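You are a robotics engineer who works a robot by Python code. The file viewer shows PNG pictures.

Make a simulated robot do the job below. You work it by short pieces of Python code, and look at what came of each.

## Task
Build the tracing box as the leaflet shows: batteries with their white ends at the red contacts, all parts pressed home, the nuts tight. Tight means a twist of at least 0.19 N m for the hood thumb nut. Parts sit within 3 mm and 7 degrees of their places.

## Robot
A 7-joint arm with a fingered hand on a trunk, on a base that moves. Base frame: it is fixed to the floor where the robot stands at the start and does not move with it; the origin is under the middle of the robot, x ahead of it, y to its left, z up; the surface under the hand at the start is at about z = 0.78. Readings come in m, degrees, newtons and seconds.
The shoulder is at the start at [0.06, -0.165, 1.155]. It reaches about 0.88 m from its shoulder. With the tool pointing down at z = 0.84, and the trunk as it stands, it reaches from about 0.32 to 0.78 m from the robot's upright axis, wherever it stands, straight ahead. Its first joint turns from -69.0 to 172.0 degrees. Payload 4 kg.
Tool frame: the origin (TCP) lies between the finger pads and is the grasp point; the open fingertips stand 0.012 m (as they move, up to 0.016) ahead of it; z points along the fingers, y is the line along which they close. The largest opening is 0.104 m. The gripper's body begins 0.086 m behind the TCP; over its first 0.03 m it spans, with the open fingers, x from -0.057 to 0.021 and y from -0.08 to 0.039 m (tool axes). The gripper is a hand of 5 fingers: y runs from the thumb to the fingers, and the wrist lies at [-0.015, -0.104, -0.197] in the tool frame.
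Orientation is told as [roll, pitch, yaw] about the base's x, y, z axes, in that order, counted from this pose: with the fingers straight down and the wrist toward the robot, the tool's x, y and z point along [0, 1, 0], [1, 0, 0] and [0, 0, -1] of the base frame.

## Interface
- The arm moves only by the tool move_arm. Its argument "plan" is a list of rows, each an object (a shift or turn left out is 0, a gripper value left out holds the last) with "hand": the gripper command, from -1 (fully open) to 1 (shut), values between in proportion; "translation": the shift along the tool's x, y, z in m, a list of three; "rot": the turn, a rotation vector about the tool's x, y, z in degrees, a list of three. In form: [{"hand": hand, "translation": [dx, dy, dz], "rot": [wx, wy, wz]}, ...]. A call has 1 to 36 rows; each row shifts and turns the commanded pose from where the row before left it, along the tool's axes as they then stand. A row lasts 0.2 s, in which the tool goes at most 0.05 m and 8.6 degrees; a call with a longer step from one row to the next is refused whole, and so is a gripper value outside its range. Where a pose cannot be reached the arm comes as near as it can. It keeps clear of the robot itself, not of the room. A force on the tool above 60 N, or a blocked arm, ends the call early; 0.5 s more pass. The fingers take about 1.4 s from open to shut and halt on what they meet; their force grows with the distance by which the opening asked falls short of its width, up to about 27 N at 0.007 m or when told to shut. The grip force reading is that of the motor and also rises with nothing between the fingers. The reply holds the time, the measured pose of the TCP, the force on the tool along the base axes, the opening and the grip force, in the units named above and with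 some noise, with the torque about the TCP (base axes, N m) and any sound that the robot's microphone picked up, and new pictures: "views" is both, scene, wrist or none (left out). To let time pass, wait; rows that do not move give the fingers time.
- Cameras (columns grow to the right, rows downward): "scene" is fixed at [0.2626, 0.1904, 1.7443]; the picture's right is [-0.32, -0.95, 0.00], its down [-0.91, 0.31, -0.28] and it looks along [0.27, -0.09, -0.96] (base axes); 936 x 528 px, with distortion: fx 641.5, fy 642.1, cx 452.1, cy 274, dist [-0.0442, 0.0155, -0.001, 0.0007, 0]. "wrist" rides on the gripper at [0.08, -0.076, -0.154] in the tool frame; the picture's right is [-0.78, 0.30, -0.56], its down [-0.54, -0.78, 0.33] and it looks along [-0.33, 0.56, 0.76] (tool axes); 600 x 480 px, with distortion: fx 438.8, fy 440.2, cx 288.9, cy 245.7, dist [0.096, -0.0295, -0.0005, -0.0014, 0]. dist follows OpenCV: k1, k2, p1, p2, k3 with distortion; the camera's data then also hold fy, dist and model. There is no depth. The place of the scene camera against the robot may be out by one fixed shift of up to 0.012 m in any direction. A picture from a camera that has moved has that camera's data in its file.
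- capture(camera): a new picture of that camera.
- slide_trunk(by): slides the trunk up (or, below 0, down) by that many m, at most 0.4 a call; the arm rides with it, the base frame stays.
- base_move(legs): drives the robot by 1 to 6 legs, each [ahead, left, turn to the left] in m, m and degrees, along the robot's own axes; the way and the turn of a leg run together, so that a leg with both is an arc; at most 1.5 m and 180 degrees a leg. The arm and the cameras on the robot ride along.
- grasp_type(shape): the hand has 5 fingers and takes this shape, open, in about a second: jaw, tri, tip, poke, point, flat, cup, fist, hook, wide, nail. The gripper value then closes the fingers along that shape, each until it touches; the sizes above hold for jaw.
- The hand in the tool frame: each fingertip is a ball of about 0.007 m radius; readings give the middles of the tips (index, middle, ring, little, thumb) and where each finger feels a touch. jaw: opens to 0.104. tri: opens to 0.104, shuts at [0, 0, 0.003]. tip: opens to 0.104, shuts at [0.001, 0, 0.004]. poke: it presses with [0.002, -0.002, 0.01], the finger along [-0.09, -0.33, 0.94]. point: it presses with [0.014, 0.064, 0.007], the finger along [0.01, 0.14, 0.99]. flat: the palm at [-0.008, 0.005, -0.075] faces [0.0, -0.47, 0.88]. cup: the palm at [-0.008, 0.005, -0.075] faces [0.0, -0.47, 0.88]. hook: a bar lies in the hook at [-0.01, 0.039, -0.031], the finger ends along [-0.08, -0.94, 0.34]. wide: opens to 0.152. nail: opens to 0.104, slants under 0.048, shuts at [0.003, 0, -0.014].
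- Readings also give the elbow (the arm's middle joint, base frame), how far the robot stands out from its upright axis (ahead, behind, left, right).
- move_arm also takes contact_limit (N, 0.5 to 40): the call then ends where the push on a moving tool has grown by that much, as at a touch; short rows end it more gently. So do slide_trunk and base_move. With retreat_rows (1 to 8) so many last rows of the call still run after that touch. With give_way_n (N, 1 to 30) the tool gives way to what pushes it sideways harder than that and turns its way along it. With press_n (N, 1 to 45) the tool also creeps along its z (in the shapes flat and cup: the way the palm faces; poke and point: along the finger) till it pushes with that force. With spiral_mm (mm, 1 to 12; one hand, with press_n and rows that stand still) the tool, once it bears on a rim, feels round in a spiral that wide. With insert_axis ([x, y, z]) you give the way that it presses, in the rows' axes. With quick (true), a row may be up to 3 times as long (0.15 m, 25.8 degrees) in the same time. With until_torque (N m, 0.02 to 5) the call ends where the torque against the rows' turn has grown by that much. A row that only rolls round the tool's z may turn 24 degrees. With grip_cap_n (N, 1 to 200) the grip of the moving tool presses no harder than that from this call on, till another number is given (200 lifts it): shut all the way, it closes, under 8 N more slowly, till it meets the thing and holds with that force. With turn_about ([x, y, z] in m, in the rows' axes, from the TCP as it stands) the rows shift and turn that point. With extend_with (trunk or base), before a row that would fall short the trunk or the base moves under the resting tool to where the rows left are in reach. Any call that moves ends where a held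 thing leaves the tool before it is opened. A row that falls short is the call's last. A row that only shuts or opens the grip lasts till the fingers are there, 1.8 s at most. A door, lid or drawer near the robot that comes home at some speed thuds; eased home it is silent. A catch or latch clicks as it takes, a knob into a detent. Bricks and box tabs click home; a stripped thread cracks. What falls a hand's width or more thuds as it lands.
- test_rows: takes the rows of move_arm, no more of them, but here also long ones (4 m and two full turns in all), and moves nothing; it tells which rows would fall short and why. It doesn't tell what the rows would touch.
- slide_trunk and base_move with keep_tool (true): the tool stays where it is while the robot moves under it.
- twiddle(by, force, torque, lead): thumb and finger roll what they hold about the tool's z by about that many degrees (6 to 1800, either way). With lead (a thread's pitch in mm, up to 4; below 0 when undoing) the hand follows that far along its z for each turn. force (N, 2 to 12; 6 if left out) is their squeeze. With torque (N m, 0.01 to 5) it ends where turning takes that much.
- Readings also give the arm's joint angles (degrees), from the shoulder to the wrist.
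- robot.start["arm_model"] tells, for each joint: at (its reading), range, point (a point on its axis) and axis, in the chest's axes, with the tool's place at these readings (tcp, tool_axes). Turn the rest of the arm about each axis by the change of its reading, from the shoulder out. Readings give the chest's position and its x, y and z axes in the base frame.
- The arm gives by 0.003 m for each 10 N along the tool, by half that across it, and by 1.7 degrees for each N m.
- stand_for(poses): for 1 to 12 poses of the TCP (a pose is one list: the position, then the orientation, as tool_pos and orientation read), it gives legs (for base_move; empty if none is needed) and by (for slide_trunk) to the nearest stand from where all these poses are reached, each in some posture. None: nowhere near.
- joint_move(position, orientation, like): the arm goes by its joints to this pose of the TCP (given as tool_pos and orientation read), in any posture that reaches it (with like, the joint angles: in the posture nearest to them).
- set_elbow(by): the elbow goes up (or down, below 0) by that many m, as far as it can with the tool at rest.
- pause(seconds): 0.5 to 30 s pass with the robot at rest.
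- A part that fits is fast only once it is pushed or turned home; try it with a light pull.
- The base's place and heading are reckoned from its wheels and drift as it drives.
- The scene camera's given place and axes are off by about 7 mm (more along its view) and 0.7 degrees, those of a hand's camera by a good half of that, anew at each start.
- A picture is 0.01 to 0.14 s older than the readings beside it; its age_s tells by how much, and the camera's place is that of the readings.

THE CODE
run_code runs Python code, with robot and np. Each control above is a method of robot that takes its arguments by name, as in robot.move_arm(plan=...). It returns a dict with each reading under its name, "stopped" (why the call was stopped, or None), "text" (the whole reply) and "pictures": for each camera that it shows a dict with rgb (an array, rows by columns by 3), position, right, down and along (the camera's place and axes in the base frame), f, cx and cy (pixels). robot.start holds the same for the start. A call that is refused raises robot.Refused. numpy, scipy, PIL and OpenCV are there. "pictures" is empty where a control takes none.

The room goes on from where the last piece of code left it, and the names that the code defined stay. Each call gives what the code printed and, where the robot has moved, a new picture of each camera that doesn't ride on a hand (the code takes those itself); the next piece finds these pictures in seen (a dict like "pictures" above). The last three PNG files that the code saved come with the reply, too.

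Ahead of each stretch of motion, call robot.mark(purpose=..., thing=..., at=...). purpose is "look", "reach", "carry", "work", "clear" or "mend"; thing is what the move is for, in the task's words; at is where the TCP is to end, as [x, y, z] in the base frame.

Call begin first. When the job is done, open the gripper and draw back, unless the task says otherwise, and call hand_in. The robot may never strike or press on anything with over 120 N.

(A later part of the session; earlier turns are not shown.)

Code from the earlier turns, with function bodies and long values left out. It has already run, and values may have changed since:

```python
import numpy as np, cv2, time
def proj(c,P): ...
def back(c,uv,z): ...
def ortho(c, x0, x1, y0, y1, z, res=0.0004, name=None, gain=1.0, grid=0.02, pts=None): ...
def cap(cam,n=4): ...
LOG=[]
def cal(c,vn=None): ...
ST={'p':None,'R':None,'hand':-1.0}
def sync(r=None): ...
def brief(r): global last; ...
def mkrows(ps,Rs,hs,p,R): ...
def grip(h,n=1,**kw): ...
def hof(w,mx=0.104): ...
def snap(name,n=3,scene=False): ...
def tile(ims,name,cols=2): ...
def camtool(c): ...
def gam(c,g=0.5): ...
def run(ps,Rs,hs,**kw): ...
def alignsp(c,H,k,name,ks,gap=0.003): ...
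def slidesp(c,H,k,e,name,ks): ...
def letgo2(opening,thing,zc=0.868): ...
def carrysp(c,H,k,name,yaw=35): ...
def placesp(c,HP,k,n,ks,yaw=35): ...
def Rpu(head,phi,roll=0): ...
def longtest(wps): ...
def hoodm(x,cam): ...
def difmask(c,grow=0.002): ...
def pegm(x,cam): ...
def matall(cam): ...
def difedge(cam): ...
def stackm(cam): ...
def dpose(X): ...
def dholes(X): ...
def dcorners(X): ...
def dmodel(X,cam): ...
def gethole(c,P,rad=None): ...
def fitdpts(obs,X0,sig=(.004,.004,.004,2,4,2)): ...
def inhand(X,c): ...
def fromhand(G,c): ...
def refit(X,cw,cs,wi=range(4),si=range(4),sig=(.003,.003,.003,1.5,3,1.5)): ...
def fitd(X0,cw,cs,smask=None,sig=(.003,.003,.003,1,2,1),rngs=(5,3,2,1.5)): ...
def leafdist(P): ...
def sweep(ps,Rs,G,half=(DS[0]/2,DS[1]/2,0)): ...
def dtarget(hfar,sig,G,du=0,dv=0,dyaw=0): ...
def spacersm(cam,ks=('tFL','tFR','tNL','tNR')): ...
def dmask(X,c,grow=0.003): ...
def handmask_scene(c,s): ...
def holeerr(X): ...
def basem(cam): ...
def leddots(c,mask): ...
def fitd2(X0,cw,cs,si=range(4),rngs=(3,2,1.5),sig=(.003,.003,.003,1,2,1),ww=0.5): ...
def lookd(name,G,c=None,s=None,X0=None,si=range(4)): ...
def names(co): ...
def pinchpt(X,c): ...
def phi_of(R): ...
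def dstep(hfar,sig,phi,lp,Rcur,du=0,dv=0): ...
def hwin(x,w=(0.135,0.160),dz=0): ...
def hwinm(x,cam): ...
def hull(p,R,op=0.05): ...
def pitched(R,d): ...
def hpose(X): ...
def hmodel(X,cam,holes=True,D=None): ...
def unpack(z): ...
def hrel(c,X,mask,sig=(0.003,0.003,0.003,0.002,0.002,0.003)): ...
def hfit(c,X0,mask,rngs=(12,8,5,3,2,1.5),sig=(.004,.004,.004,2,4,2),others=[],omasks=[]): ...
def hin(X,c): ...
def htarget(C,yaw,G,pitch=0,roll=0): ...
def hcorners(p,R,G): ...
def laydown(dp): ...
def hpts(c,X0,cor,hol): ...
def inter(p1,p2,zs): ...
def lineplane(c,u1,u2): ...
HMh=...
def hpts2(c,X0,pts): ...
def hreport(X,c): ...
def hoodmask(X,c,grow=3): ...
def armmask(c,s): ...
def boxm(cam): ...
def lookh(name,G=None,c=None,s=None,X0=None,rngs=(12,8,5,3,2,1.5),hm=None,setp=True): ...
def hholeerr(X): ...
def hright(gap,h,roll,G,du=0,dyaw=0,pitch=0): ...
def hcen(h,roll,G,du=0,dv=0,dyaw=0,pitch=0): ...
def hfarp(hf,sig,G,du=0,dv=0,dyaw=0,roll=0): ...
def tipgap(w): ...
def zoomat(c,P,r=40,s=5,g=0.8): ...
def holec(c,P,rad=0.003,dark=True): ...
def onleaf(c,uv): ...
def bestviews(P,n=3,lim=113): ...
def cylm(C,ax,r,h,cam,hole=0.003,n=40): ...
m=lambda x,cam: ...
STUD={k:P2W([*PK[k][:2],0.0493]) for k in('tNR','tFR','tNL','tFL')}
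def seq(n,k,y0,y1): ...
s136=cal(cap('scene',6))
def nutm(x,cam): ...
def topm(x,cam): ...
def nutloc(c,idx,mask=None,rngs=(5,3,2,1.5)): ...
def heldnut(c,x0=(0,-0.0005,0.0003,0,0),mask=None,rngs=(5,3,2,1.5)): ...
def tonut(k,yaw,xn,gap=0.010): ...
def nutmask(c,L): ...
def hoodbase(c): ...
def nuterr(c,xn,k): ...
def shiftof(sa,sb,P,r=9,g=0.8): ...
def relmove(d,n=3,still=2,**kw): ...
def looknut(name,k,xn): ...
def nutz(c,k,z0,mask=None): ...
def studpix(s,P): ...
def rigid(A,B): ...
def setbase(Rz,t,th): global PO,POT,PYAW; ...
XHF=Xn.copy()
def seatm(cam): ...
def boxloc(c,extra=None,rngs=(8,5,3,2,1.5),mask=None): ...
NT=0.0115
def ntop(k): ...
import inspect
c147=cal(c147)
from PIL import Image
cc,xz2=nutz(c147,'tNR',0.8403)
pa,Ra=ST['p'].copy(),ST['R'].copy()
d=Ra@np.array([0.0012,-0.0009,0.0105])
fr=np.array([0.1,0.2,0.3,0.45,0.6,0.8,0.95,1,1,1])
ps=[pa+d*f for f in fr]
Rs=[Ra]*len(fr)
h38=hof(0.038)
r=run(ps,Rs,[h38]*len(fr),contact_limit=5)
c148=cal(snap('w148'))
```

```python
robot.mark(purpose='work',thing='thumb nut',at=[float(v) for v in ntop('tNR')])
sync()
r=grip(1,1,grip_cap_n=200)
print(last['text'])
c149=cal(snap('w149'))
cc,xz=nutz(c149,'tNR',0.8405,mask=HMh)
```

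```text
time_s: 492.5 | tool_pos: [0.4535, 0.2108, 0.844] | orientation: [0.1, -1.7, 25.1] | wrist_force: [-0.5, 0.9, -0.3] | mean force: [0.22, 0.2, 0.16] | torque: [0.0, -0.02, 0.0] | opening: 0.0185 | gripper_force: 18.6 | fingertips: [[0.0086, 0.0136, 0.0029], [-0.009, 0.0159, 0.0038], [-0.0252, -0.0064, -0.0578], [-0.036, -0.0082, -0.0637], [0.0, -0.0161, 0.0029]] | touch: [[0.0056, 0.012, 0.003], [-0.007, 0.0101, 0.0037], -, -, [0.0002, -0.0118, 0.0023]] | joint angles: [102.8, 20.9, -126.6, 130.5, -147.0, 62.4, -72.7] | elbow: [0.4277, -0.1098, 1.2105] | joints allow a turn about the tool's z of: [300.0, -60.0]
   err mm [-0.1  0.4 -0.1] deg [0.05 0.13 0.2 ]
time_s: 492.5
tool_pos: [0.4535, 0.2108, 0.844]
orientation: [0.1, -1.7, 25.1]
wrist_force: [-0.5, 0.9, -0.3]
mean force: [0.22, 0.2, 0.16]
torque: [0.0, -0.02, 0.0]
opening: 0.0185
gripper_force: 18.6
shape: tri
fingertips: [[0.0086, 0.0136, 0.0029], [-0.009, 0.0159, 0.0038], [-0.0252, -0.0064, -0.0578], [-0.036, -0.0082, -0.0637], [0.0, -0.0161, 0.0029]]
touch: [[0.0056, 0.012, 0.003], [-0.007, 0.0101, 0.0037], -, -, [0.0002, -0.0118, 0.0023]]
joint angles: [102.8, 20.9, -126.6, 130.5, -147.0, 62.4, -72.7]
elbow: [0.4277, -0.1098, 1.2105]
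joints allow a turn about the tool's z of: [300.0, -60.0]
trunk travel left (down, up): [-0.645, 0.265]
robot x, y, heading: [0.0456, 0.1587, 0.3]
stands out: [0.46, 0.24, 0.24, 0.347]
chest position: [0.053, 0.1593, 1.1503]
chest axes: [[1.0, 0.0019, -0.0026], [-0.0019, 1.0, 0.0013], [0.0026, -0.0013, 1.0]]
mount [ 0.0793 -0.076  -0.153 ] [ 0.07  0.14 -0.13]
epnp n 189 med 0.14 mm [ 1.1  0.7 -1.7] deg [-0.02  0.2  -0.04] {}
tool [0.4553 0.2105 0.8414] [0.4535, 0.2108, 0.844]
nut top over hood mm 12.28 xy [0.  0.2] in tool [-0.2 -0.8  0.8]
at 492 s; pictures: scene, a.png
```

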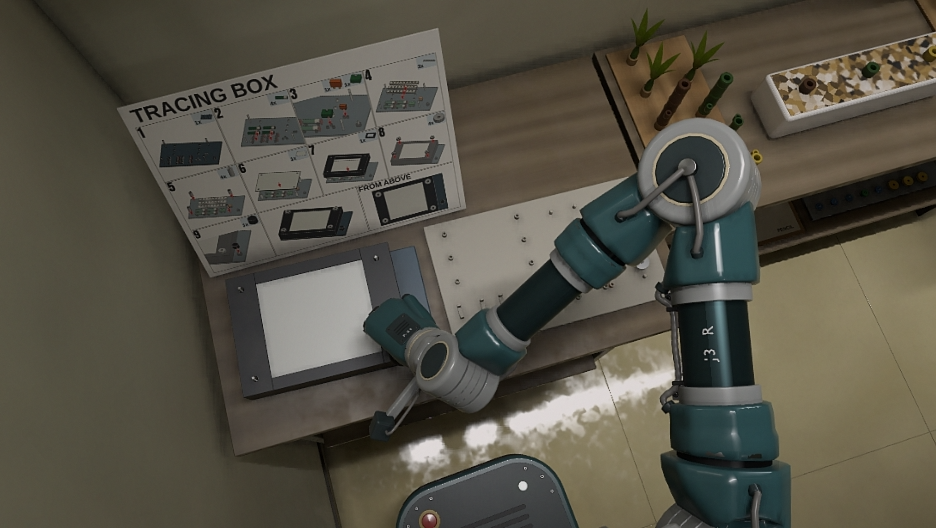

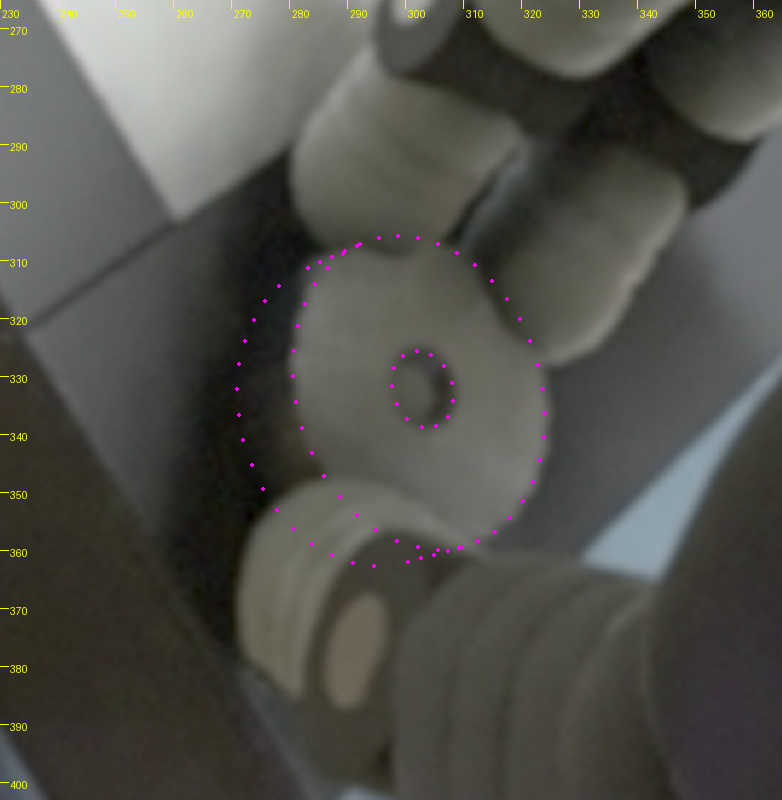

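```python
def tq(n=12):
    T_=[];F_=[];G_=[]
    for i in range(n):
        q=robot.capture(camera='wrist'); T_.append(q['torque']); F_.append(q['wrist_force']); G_.append(q['gripper_force'])
    T_=np.array(T_);F_=np.array(F_)
    print('torque mean',T_.mean(0).round(3),'sd',T_.std(0).round(3),'force',F_.mean(0).round(2),'grip',np.mean(G_).round(1),'t',q['time_s'])
    return T_.mean(0),F_.mean(0)
T0_,F0_=tq()
```

```text
Traceback (most recent call last):
  File "code252", line 8, in <module>
    T0_,F0_=tq()
            ~~^^
  File "code252", line 4, in tq
    q=robot.capture(camera='wrist'); T_.append(q['torque']); F_.append(q['wrist_force']); G_.append(q['gripper_force'])
                                               ~^^^^^^^^^^
KeyError: 'torque'
at 492 s; pictures: none, as the robot has not moved
```

```python
from scipy.spatial.transform import Rotation as Rot
def tighten(deg=40,step=2.5,tor=0.27,cen=(0,-0.0003,0.003),**kw):
    sync()
    pa,Ra=ST['p'].copy(),ST['R'].copy()
    cw=pa+Ra@np.array(cen)
    n=int(round(deg/step))
    ps=[];Rs=[]
    for i in range(1,n+1):
        Q=Rot.from_euler('z',-step*i,degrees=True).as_matrix()
        ps.append(cw+Q@(pa-cw)); Rs.append(Q@Ra)
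    t=robot.test_rows(plan=mkrows(ps,Rs,[1]*n,pa,Ra))['text']
    if not t.startswith('every row is in reach'):
        print(t); return None
    return run(ps,Rs,[1]*n,until_torque=tor,**kw)
r=tighten(40,2.5,0.27)
print(last['text'])
c150=cal(snap('w150'))
cc,xz=nutz(c150,'tNR',0.8405,mask=HMh)
```

```text
time_s: 496.1 | tool_pos: [0.4529, 0.2067, 0.8421] | orientation: [-0.3, -1.9, -14.9] | wrist_force: [-1.9, -6.2, 2.2] | torque: [-0.19, -0.04, 0.14] | opening: 0.0137 | gripper_force: 26.9 | fingertips: [[0.0112, 0.0156, 0.0039], [-0.0098, 0.0122, 0.0024], [-0.0247, -0.0041, -0.0661], [-0.0369, -0.0061, -0.0702], [-0.0001, -0.0149, 0.0016]] | touch: [[0.008, 0.0131, 0.0031], [-0.0072, 0.0083, 0.0085], -, -, [0.0011, -0.0097, 0.0034]] | joint angles: [95.2, 10.1, -116.9, 124.4, -129.4, 93.5, -44.2] | elbow: [0.4469, -0.0458, 1.171] | joints allow a turn about the tool's z of: [260.0, -100.0]
   err mm [-0.6 -4.  -1.9] deg [-0.44 -0.09 -0.01]
time_s: 496.1
tool_pos: [0.4529, 0.2067, 0.8421]
orientation: [-0.3, -1.9, -14.9]
wrist_force: [-1.9, -6.2, 2.2]
torque: [-0.19, -0.04, 0.14]
opening: 0.0137
gripper_force: 26.9
shape: tri
fingertips: [[0.0112, 0.0156, 0.0039], [-0.0098, 0.0122, 0.0024], [-0.0247, -0.0041, -0.0661], [-0.0369, -0.0061, -0.0702], [-0.0001, -0.0149, 0.0016]]
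touch: [[0.008, 0.0131, 0.0031], [-0.0072, 0.0083, 0.0085], -, -, [0.0011, -0.0097, 0.0034]]
joint angles: [95.2, 10.1, -116.9, 124.4, -129.4, 93.5, -44.2]
elbow: [0.4469, -0.0458, 1.171]
joints allow a turn about the tool's z of: [260.0, -100.0]
trunk travel left (down, up): [-0.645, 0.265]
robot x, y, heading: [0.0456, 0.1587, 0.3]
stands out: [0.463, 0.24, 0.24, 0.286]
chest position: [0.0516, 0.1583, 1.15]
chest axes: [[1.0, 0.0017, -0.0019], [-0.0017, 1.0, 0.0023], [0.0019, -0.0023, 1.0]]
mount [ 0.0802 -0.0756 -0.1553] [0.05 0.05 0.08]
epnp n 165 med 0.36 mm [ 0.1  0.2 -1.9] deg [-0.38  0.04  0.45] {}
tool [0.4533 0.2068 0.8414] [0.4529, 0.2067, 0.8421]
nut top over hood mm 11.33 xy [0.2 0.2] in tool [3.4 0.7 1.7]
at 496 s; pictures: scene, a.png
```

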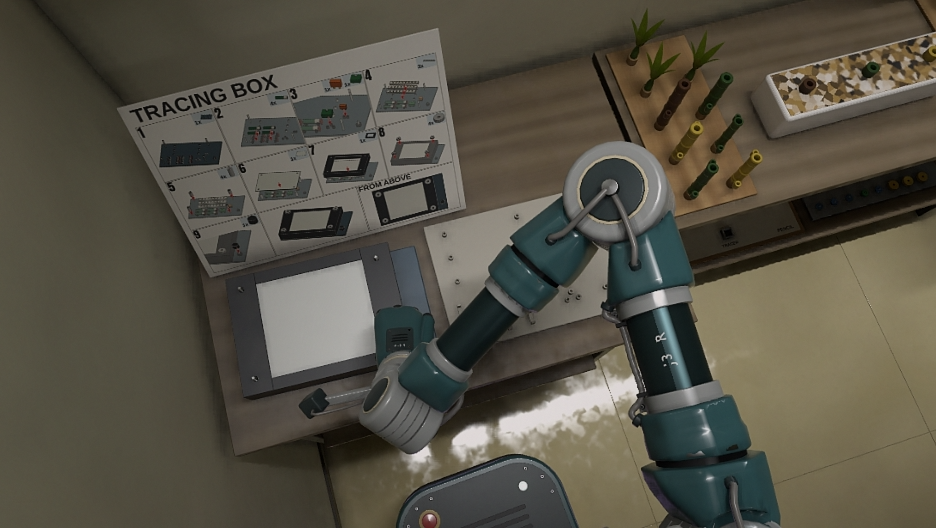

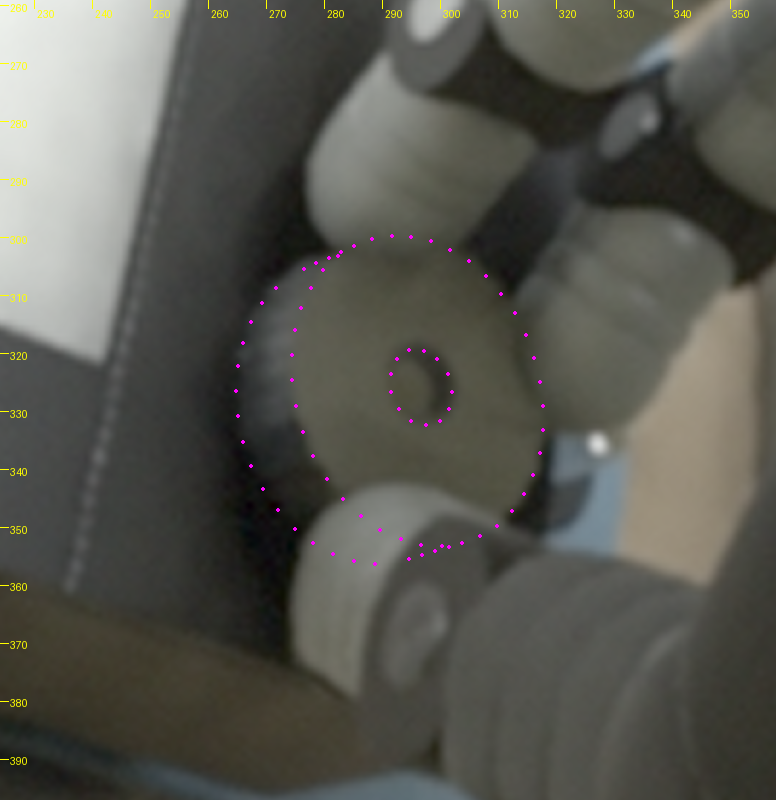

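```python
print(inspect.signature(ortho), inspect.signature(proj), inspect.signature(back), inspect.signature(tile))
import cv2
from scipy import ndimage as ndi
def nutortho(c,k='tNR',z0=0.8403,mask=None,half=0.016,n=400):
    cc,x=nutz(c,k,z0,mask=mask)
    g=np.linspace(half,-half,n)
    X,Y=np.meshgrid(g,g,indexing='ij')
    P=np.c_[x[0]+X.ravel(),x[1]+Y.ravel(),np.full(n*n,x[2])]
    uv=proj(cc,P)
    im=ndi.map_coordinates(cc['rgb'].mean(2),[uv[:,1],uv[:,0]],order=3).reshape(n,n)
    return im
ims=[nutortho(c147),nutortho(c148,mask=HMh),nutortho(c149,mask=HMh),nutortho(c150,mask=HMh)]
out=[]
for im in ims:
    m=np.median(im[130:270,130:270])
    out.append(np.clip((im/m-0.5)/0.8,0,1)*255)
Image.fromarray(np.vstack([np.hstack(out[:2]),np.hstack(out[2:])]).astype(np.uint8)).resize((1000,1000)).save('o.png')
Image.fromarray(np.clip(gam(c150,0.7)['rgb'],0,255).astype(np.uint8)).resize((1200,960)).save('w.png')
```

```text
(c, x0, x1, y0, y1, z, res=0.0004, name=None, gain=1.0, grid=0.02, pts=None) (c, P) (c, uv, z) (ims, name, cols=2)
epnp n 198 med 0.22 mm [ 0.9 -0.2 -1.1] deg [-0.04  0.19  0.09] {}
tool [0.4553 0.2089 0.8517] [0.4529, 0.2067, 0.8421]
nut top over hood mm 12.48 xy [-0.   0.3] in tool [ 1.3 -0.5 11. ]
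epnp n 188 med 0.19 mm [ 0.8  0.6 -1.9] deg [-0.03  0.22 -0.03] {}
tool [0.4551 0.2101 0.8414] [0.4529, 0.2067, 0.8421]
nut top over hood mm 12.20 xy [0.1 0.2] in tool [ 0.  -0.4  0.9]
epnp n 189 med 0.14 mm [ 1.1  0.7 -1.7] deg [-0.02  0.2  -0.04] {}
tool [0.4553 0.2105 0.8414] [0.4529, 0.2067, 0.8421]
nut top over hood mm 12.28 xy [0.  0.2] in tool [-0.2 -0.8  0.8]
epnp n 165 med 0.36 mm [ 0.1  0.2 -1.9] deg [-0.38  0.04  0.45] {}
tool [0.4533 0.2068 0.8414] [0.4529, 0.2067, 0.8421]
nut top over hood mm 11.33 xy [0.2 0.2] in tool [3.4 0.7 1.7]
at 496 s; pictures: a.png, o.png, w.png
```

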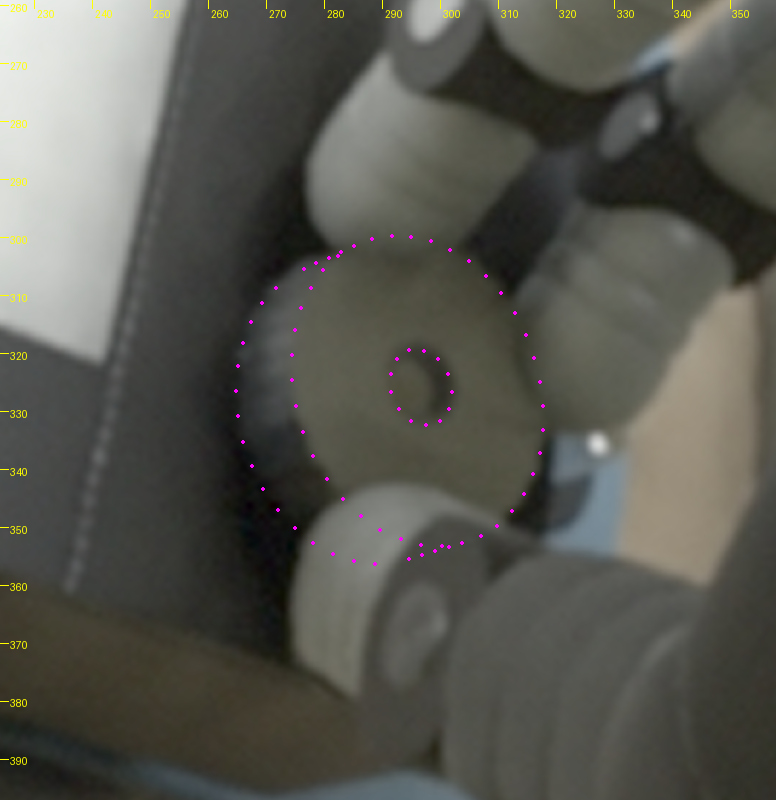

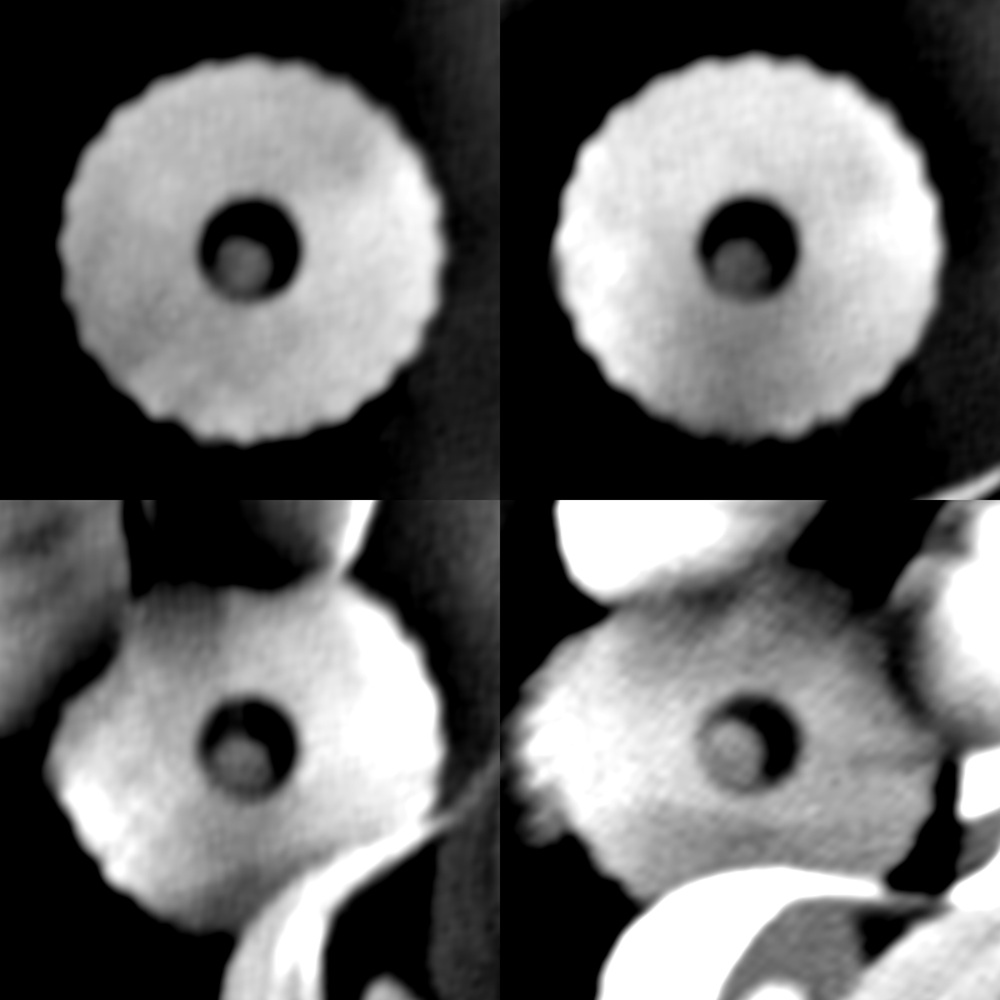

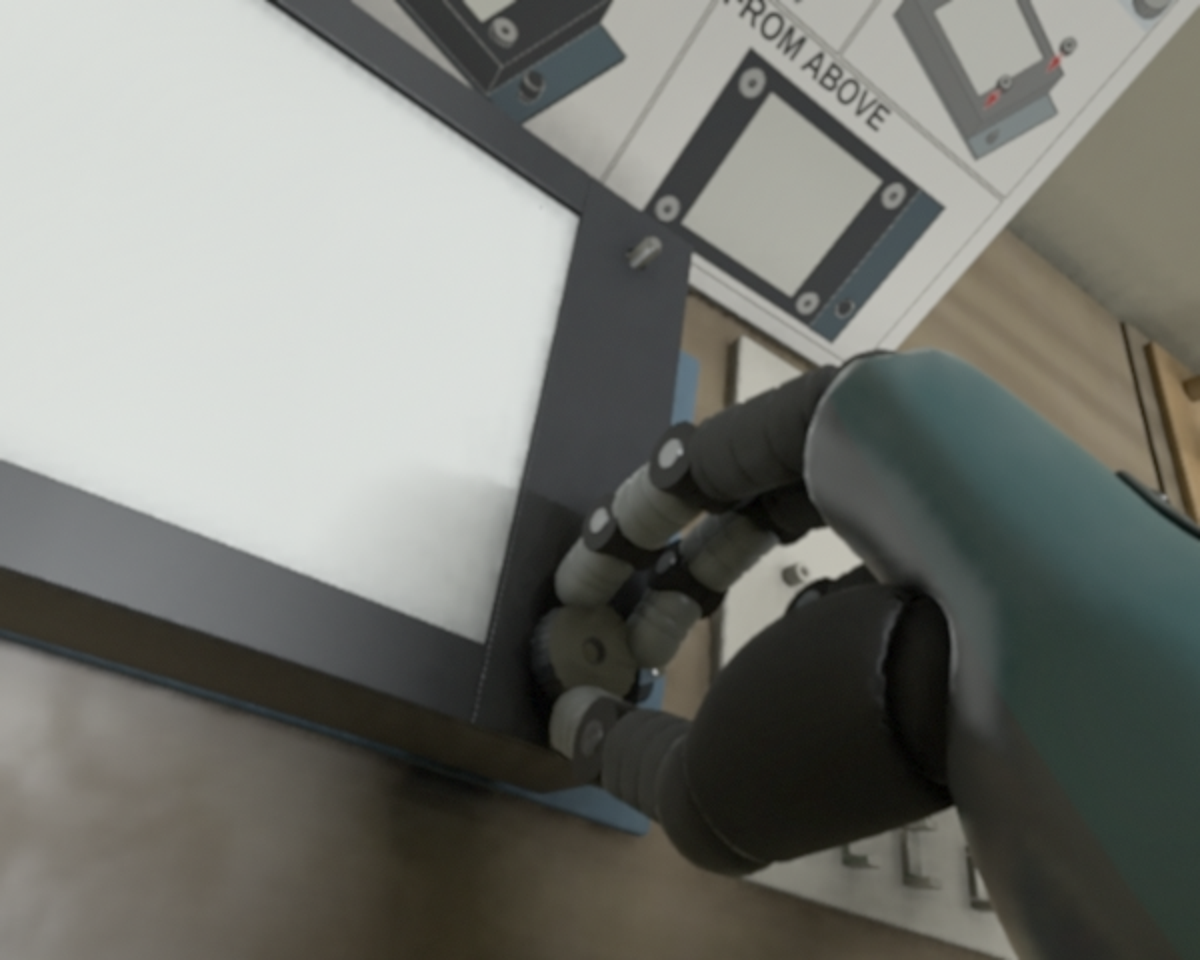

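```python
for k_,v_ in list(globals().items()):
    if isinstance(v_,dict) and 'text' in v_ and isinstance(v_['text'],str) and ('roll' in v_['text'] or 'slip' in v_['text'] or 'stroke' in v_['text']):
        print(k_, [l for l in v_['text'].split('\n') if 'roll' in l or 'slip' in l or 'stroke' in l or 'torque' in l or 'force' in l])
print(type(LOG),len(LOG), type(LOG[-1]))
s150=cap('scene',6)
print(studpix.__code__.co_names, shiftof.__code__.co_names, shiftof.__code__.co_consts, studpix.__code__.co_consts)
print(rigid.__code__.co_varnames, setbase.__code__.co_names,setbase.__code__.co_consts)
print(s136.keys())
for k in ['tFR','tNL','tFL']:
    try: print(k, shiftof(s136,cal(s150),STUD[k]))
    except Exception as e: print(e)
```

```text
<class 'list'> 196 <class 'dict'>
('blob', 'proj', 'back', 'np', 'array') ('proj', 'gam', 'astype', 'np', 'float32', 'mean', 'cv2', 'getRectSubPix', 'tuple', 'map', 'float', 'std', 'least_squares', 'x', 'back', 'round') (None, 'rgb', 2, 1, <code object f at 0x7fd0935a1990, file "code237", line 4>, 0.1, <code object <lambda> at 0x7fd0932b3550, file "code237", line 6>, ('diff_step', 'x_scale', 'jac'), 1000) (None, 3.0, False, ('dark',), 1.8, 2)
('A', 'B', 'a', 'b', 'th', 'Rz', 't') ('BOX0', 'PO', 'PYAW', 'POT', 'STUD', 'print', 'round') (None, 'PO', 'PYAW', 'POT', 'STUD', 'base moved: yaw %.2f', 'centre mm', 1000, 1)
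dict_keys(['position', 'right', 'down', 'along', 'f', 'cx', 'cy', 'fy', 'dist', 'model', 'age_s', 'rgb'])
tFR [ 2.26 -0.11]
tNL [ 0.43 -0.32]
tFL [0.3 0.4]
at 496 s; pictures: none, as the robot has not moved
```

```python
def tighten(deg=40,step=2.5,tor=0.27,cen=(0,-0.0003,0.003),shift=(0,0,0),**kw):
    sync()
    pa,Ra=ST['p'].copy(),ST['R'].copy()
    cw=pa+Ra@np.array(cen)
    n=int(round(deg/step))
    ps=[];Rs=[]
    for i in range(1,n+1):
        Q=Rot.from_euler('z',-step*i,degrees=True).as_matrix()
        ps.append(cw+Q@(pa-cw)+np.array(shift)*i/n); Rs.append(Q@Ra)
    t=robot.test_rows(plan=mkrows(ps,Rs,[1]*n,pa,Ra))['text']
    if not t.startswith('every row is in reach'):
        print(t); return None
    return run(ps,Rs,[1]*n,until_torque=tor,**kw)
r=tighten(14,2,0.07,cen=(0.0025,0.0005,0.003),shift=(0.0003,0.001,0))
print(last['stopped'])
c151=cal(snap('w151'))
cc,xz=nutz(c151,'tNR',0.8405,mask=HMh)
```

```text
time_s: 498.1 | tool_pos: [0.453, 0.208, 0.8434] | orientation: [-0.6, -2.0, -29.0] | wrist_force: [-0.2, -8.9, 4.0] | torque: [-0.04, -0.01, 0.08] | opening: 0.0146 | gripper_force: 26.9 | fingertips: [[0.0054, 0.016, 0.0037], [-0.0098, 0.0122, 0.0024], [-0.0247, -0.0041, -0.0661], [-0.0369, -0.0061, -0.0702], [-0.0024, -0.0157, 0.0023]] | touch: [[0.0058, 0.0136, 0.0034], [-0.0061, 0.009, 0.006], -, -, [-0.0009, -0.0114, 0.0032]] | joint angles: [92.6, 6.9, -113.7, 119.5, -122.1, 100.9, -35.2] | elbow: [0.4516, -0.0265, 1.1568] | joints allow a turn about the tool's z of: [240.0, -110.0]
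   err mm [ 0.3 -0.1  1.3] deg [-0.31  0.06 -0.11]
None
mount [ 0.0791 -0.0768 -0.1542] [ 0.15 -0.06 -0.04]
epnp n 170 med 0.29 mm [ 1.3  0.  -1.4] deg [-0.44  0.13  0.08] {}
tool [0.4534 0.2077 0.842 ] [0.453, 0.208, 0.8434]
nut top over hood mm 11.41 xy [0.2 0.1] in tool [2.6 0.1 2.2]
at 498 s; pictures: scene, a.png
```

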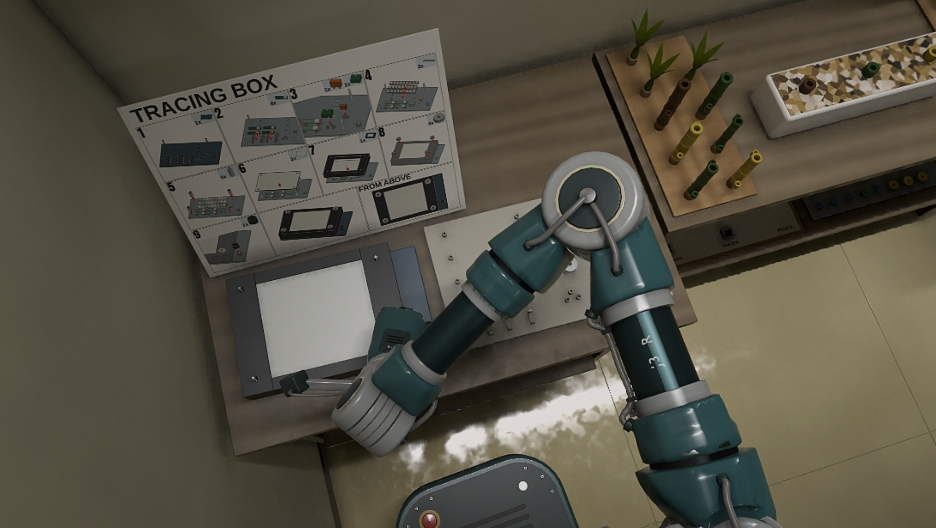

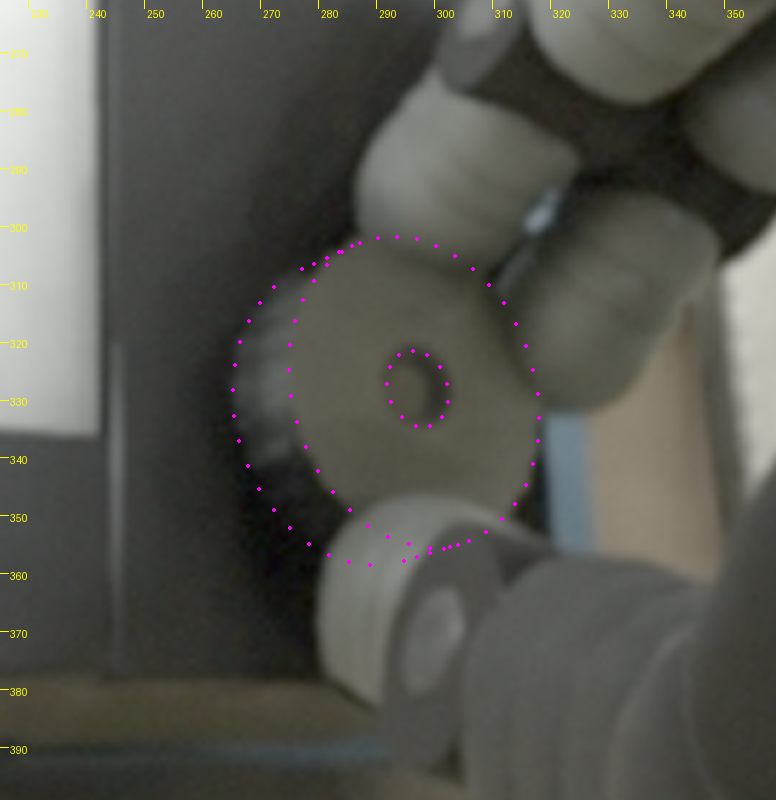

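```python
def cr(c,box=(240,230,380,400),s=4,g=0.6):
    im=np.clip(gam(c,g)['rgb']*1.2,0,255).astype(np.uint8)
    return np.array(Image.fromarray(im).crop(box).resize(((box[2]-box[0])*s,(box[3]-box[1])*s),Image.BICUBIC))
Image.fromarray(np.vstack([np.hstack([cr(c148),cr(c149)]),np.hstack([cr(c150),cr(c151)])])).save('o.png')
print(last['text'])
```

```text
time_s: 498.1
tool_pos: [0.453, 0.208, 0.8434]
orientation: [-0.6, -2.0, -29.0]
wrist_force: [-0.2, -8.9, 4.0]
torque: [-0.04, -0.01, 0.08]
opening: 0.0146
gripper_force: 26.9
shape: tri
fingertips: [[0.0054, 0.016, 0.0037], [-0.0098, 0.0122, 0.0024], [-0.0247, -0.0041, -0.0661], [-0.0369, -0.0061, -0.0702], [-0.0024, -0.0157, 0.0023]]
touch: [[0.0058, 0.0136, 0.0034], [-0.0061, 0.009, 0.006], -, -, [-0.0009, -0.0114, 0.0032]]
joint angles: [92.6, 6.9, -113.7, 119.5, -122.1, 100.9, -35.2]
elbow: [0.4516, -0.0265, 1.1568]
joints allow a turn about the tool's z of: [240.0, -110.0]
trunk travel left (down, up): [-0.645, 0.265]
robot x, y, heading: [0.0456, 0.1587, 0.3]
stands out: [0.465, 0.24, 0.24, 0.266]
chest position: [0.052, 0.1581, 1.15]
chest axes: [[1.0, 0.0015, -0.0022], [-0.0015, 1.0, 0.0025], [0.0022, -0.0025, 1.0]]
at 498 s; pictures: o.png
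```

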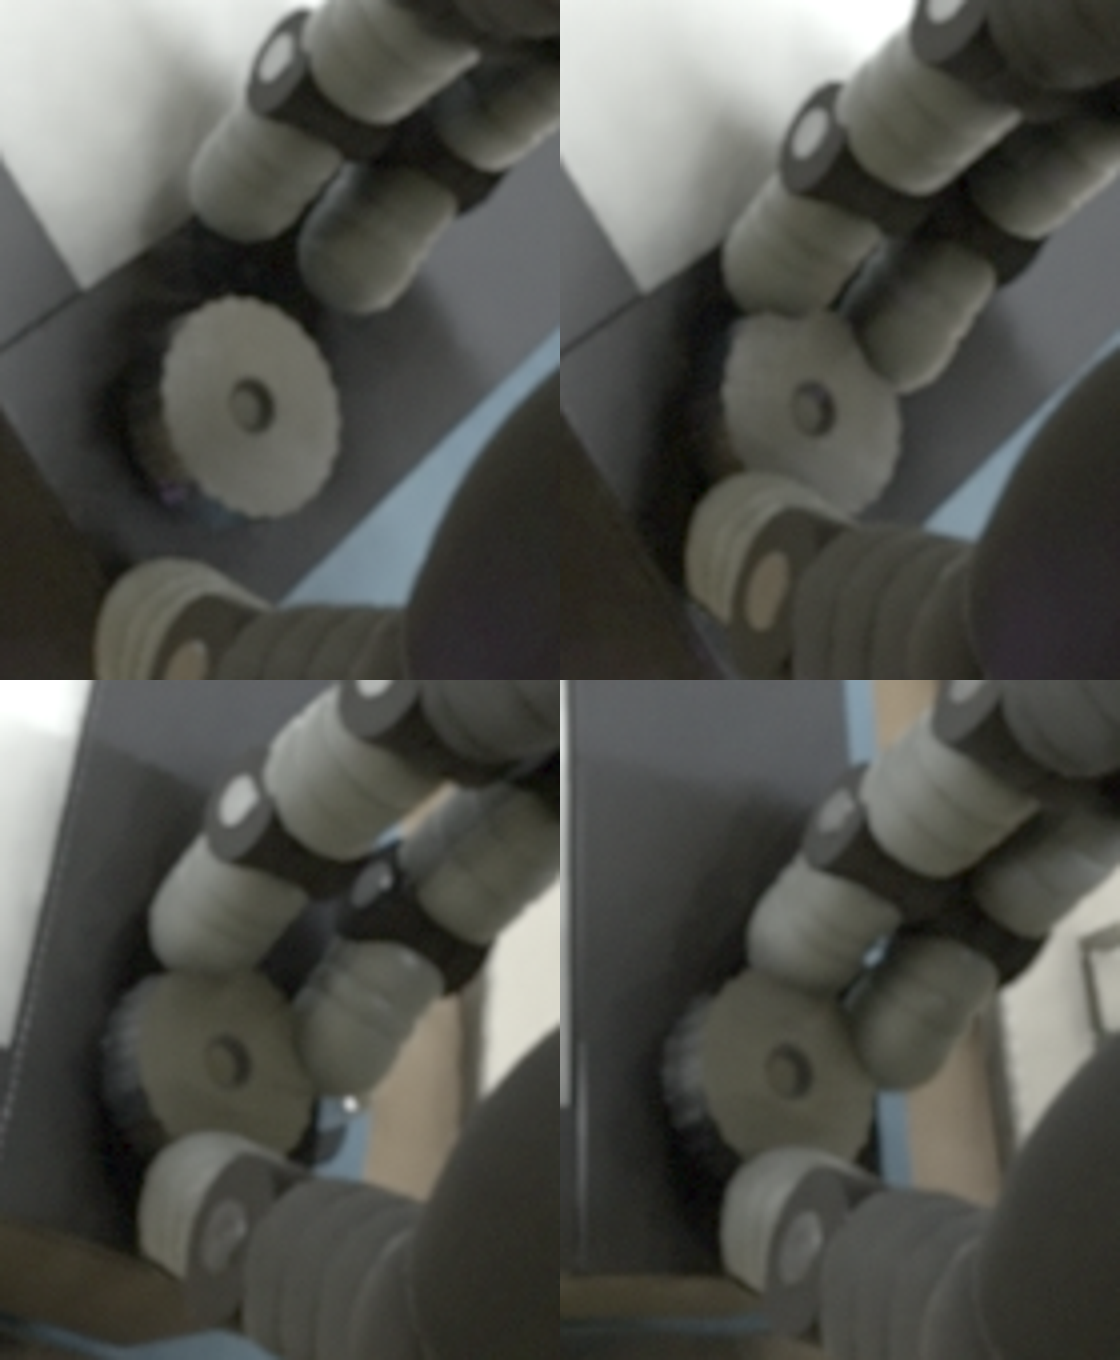

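```python
print(LOG[-1].keys())
seen_t=set()
for i,L in enumerate(LOG):
    q=L.get('read',L)
    if not isinstance(q,dict) or 'wrist_force' not in q: continue
    if q['time_s'] in seen_t: continue
    seen_t.add(q['time_s'])
    F=np.array(q['wrist_force'])
    if (q['gripper_force']>3 and np.linalg.norm(F)>3) or q['time_s']>440:
        print(i,q['time_s'],q['shape'],'op',q['opening'],'G',q['gripper_force'],'F',q['wrist_force'],'T',q['torque'],'p',q['tool_pos'],'yaw',q['orientation'][2],q['stopped'])
        if q['time_s']>440:
            for l in q['text'].split('\n'):
                if l.split(':')[0] not in ('time_s','tool_pos','orientation','wrist_force','torque','opening','gripper_force','shape','joint angles','elbow','trunk travel left (down, up)','robot x, y, heading','stands out','chest position','chest axes',"joints allow a turn about the tool's z of"):
                    print('      ',l)
```

```text
dict_keys(['stopped', 'text', 'time_s', 'tool_pos', 'orientation', 'wrist_force', 'torque', 'opening', 'gripper_force', 'shape', 'fingertips', 'touch', 'joint angles', 'elbow', "joints allow a turn about the tool's z of", 'trunk travel left (down, up)', 'robot x, y, heading', 'stands out', 'chest position', 'chest axes'])
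12 20.2 tip op 0.0083 G 4.7 F [-1.8, -1.6, 3.5] T [0.0, 0.03, 0.02] p [0.4979, 0.3082, 0.8061] yaw -3.2 None
17 27.5 tip op 0.0 G 12.2 F [1.4, -1.3, 8.1] T [-0.01, -0.04, -0.04] p [0.4982, 0.2997, 0.8143] yaw -6.1 None
27 49.5 tip op 0.0 G 6.3 F [0.8, -2.6, 8.2] T [0.06, -0.03, 0.0] p [0.5054, 0.3724, 0.8221] yaw -6.6 None
28 51.1 tip op 0.0 G 6.2 F [1.7, 1.3, 13.0] T [0.04, -0.01, -0.02] p [0.5062, 0.3702, 0.8219] yaw -6.5 None
29 53.1 tip op 0.0 G 5.8 F [1.1, 3.0, 14.8] T [0.08, 0.0, -0.01] p [0.5047, 0.3658, 0.8193] yaw -6.5 None
43 79.9 tip op 0.0 G 4.9 F [-0.2, 0.3, 10.0] T [0.03, 0.02, 0.02] p [0.5054, 0.3685, 0.8154] yaw -6.3 None
44 81.3 tip op 0.0 G 5.7 F [1.6, 7.5, 12.1] T [0.09, -0.03, -0.01] p [0.5059, 0.3652, 0.8133] yaw -6.3 None
50 92.0 tip op 0.0089 G 6.0 F [0.5, 1.5, 5.1] T [0.02, -0.06, -0.01] p [0.4707, 0.3691, 0.8073] yaw -8.4 None
53 99.0 tip op 0.0 G 4.6 F [-1.8, -2.2, 13.2] T [0.01, 0.04, -0.04] p [0.4738, 0.367, 0.8131] yaw -6.4 None
62 117.4 tip op 0.0 G 5.1 F [-2.8, 0.8, 11.9] T [0.0, 0.04, -0.08] p [0.4655, 0.3051, 0.8136] yaw -6.4 None
69 130.6 tip op 0.0177 G 9.0 F [-1.9, 1.1, 7.3] T [0.02, 0.02, -0.02] p [0.4749, 0.2497, 0.8095] yaw -7.2 None
70 132.1 tip op 0.0175 G 12.0 F [-2.3, -0.6, 12.7] T [0.03, 0.07, 0.03] p [0.4743, 0.2486, 0.8074] yaw -7.4 None
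71 133.8 tip op 0.0194 G 15.2 F [-2.3, -1.5, 16.2] T [0.01, 0.05, -0.01] p [0.4766, 0.249, 0.8032] yaw -7.4 None
79 150.1 tip op 0.0043 G 11.8 F [-2.5, 1.0, 12.2] T [0.03, 0.0, -0.01] p [0.5078, 0.206, 0.8011] yaw -7.2 None
83 156.5 tip op 0.0118 G 8.1 F [3.0, 0.8, 0.1] T [-0.05, 0.03, -0.02] p [0.6024, 0.0221, 0.8033] yaw -5.9 None
87 164.4 tip op 0.0117 G 14.2 F [-2.4, -0.8, 12.6] T [0.02, 0.08, 0.02] p [0.5302, 0.3051, 0.805] yaw -7.9 None
88 166.0 tip op 0.0118 G 17.1 F [-3.4, -0.9, 17.2] T [0.08, 0.11, -0.03] p [0.5307, 0.3048, 0.7996] yaw -8.0 None
96 181.2 tip op 0.0123 G 15.9 F [-5.4, -3.4, 16.1] T [-0.02, 0.03, -0.02] p [0.5641, 0.3046, 0.8033] yaw -7.1 None
110 203.7 tip op 0.0129 G 7.4 F [-1.2, 1.7, 2.2] T [-0.01, 0.03, 0.0] p [0.5962, 0.2964, 0.8115] yaw -7.3 stopped in row 4: the force on the tool changed by as much as was asked; the commanded pose now lies on the row's line, as far along as the tool got
111 206.0 tip op 0.0128 G 15.9 F [-5.9, -1.4, 15.8] T [0.0, 0.06, 0.0] p [0.5966, 0.2985, 0.8032] yaw -7.4 None
119 224.9 tip op 0.01 G 7.3 F [0.6, -2.3, 4.3] T [0.0, -0.01, 0.02] p [0.6115, 0.3978, 0.8117] yaw 35.1 None
172 352.1 tri op 0.0054 G 26.5 F [-0.6, 0.0, -3.2] T [0.02, 0.19, 0.05] p [0.4424, 0.3142, 0.8587] yaw -9.9 None
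188 384.2 tip op 0.0188 G 6.7 F [-1.1, 1.8, 2.7] T [0.0, 0.02, 0.02] p [0.4509, 0.212, 0.8442] yaw 10.0 None
190 484.7 tip op 0.0343 G 0.0 F [-1.8, 1.1, 1.4] T [0.07, 0.03, 0.07] p [0.4424, 0.2056, 0.8362] yaw -71.1 it turns too hard, or the strokes slip, at about 0.15 N m
       mean force: [-0.76, -2.28, 1.75]
       fingertips: [[-0.0004, 0.0235, 0.0042], [-0.01, -0.0039, -0.0471], [-0.0254, -0.0068, -0.0559], [-0.0354, -0.0073, -0.0625], [-0.0013, -0.0239, 0.0036]]
       touch: [-, -, -, -, [0.0023, -0.0251, 0.0109]]
       fingers rolled: 927.0
       strokes: 21
       stopped: it turns too hard, or the strokes slip, at about 0.15 N m
191 487.8 tip op 0.0351 G 0.0 F [-0.5, 0.3, 1.1] T [-0.02, 0.04, 0.0] p [0.4542, 0.2098, 0.8533] yaw 25.1 None
       fingertips: [[-0.0004, 0.0235, 0.0042], [-0.01, -0.0039, -0.0471], [-0.0254, -0.0068, -0.0559], [-0.0354, -0.0073, -0.0625], [0.0013, -0.0245, 0.0032]]
192 488.7 tri op 0.0984 G 0.0 F [0.7, 0.1, -0.1] T [0.0, 0.02, -0.02] p [0.4549, 0.2091, 0.8534] yaw 24.9 None
       fingertips: [[0.0083, 0.0575, 0.0039], [-0.0091, 0.0525, 0.0049], [-0.0254, -0.0068, -0.0559], [-0.0354, -0.0073, -0.0625], [-0.0001, -0.0587, 0.003]]
193 490.9 tri op 0.0391 G 0.0 F [-0.1, 0.6, 0.2] T [-0.01, 0.05, -0.02] p [0.4536, 0.2104, 0.8441] yaw 24.9 None
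       mean force: [-0.02, -0.1, 0.14]
       fingertips: [[0.0087, 0.0263, 0.0042], [-0.0089, 0.0259, 0.0037], [-0.0254, -0.0071, -0.0546], [-0.0368, -0.0087, -0.0625], [0.0004, -0.0262, 0.0034]]
194 492.5 tri op 0.0185 G 18.6 F [-0.5, 0.9, -0.3] T [0.0, -0.02, 0.0] p [0.4535, 0.2108, 0.844] yaw 25.1 None
       mean force: [0.22, 0.2, 0.16]
       fingertips: [[0.0086, 0.0136, 0.0029], [-0.009, 0.0159, 0.0038], [-0.0252, -0.0064, -0.0578], [-0.036, -0.0082, -0.0637], [0.0, -0.0161, 0.0029]]
       touch: [[0.0056, 0.012, 0.003], [-0.007, 0.0101, 0.0037], -, -, [0.0002, -0.0118, 0.0023]]
195 496.1 tri op 0.0137 G 26.9 F [-1.9, -6.2, 2.2] T [-0.19, -0.04, 0.14] p [0.4529, 0.2067, 0.8421] yaw -14.9 None
       fingertips: [[0.0112, 0.0156, 0.0039], [-0.0098, 0.0122, 0.0024], [-0.0247, -0.0041, -0.0661], [-0.0369, -0.0061, -0.0702], [-0.0001, -0.0149, 0.0016]]
       touch: [[0.008, 0.0131, 0.0031], [-0.0072, 0.0083, 0.0085], -, -, [0.0011, -0.0097, 0.0034]]
196 498.1 tri op 0.0146 G 26.9 F [-0.2, -8.9, 4.0] T [-0.04, -0.01, 0.08] p [0.453, 0.208, 0.8434] yaw -29.0 None
       fingertips: [[0.0054, 0.016, 0.0037], [-0.0098, 0.0122, 0.0024], [-0.0247, -0.0041, -0.0661], [-0.0369, -0.0061, -0.0702], [-0.0024, -0.0157, 0.0023]]
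       touch: [[0.0058, 0.0136, 0.0034], [-0.0061, 0.009, 0.006], -, -, [-0.0009, -0.0114, 0.0032]]
at 498 s; pictures: none, as the robot has not moved
```

```python
import io,contextlib
c151b=dict(c151); c151b['rgb']=cap('wrist',16)['rgb']
def quiet(f,*a,**k):
    with contextlib.redirect_stdout(io.StringIO()):
        return f(*a,**k)
def unwrap(c,k='tNR',mask=None,z0=0.8403):
    cc,x=quiet(nutz,c,k,z0,mask=mask)
    th=np.radians(np.arange(0,360,0.25)); rr=np.arange(0.0100,0.0145,0.00004)
    TH,RR=np.meshgrid(th,rr)
    P=np.c_[x[0]+(RR*np.cos(TH)).ravel(),x[1]+(RR*np.sin(TH)).ravel(),np.full(TH.size,x[2])]
    uv=proj(cc,P)
    im=ndi.map_coordinates(cc['rgb'].mean(2),[uv[:,1],uv[:,0]],order=3).reshape(TH.shape)
    return im,x,cc
U=[unwrap(c147),unwrap(c148,mask=HMh),unwrap(c149,mask=HMh),unwrap(c150,mask=HMh),unwrap(c151b,mask=HMh)]
rows=[]
for im,x,cc in U:
    print(x)
    L=np.log(im+5); hp=L-ndi.gaussian_filter1d(L,40,axis=1,mode='wrap')
    a=np.clip(128+hp*900,0,255); a[:3,::60]=255; a[:6,::360]=0
    b=np.clip(im/np.median(im[:10])*150,0,255)
    rows+= [b[::2],a,np.zeros((4,a.shape[1]))]
Image.fromarray(np.vstack(rows).astype(np.uint8)).save('o.png')
```

```text
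[0.45457845 0.21004694 0.84075749]
[0.45467461 0.21000124 0.84048433]
[0.45465178 0.20998198 0.84056279]
[0.45485599 0.20992445 0.83961047]
[0.45482523 0.20982764 0.83966949]
at 498 s; pictures: a.png, o.png
```

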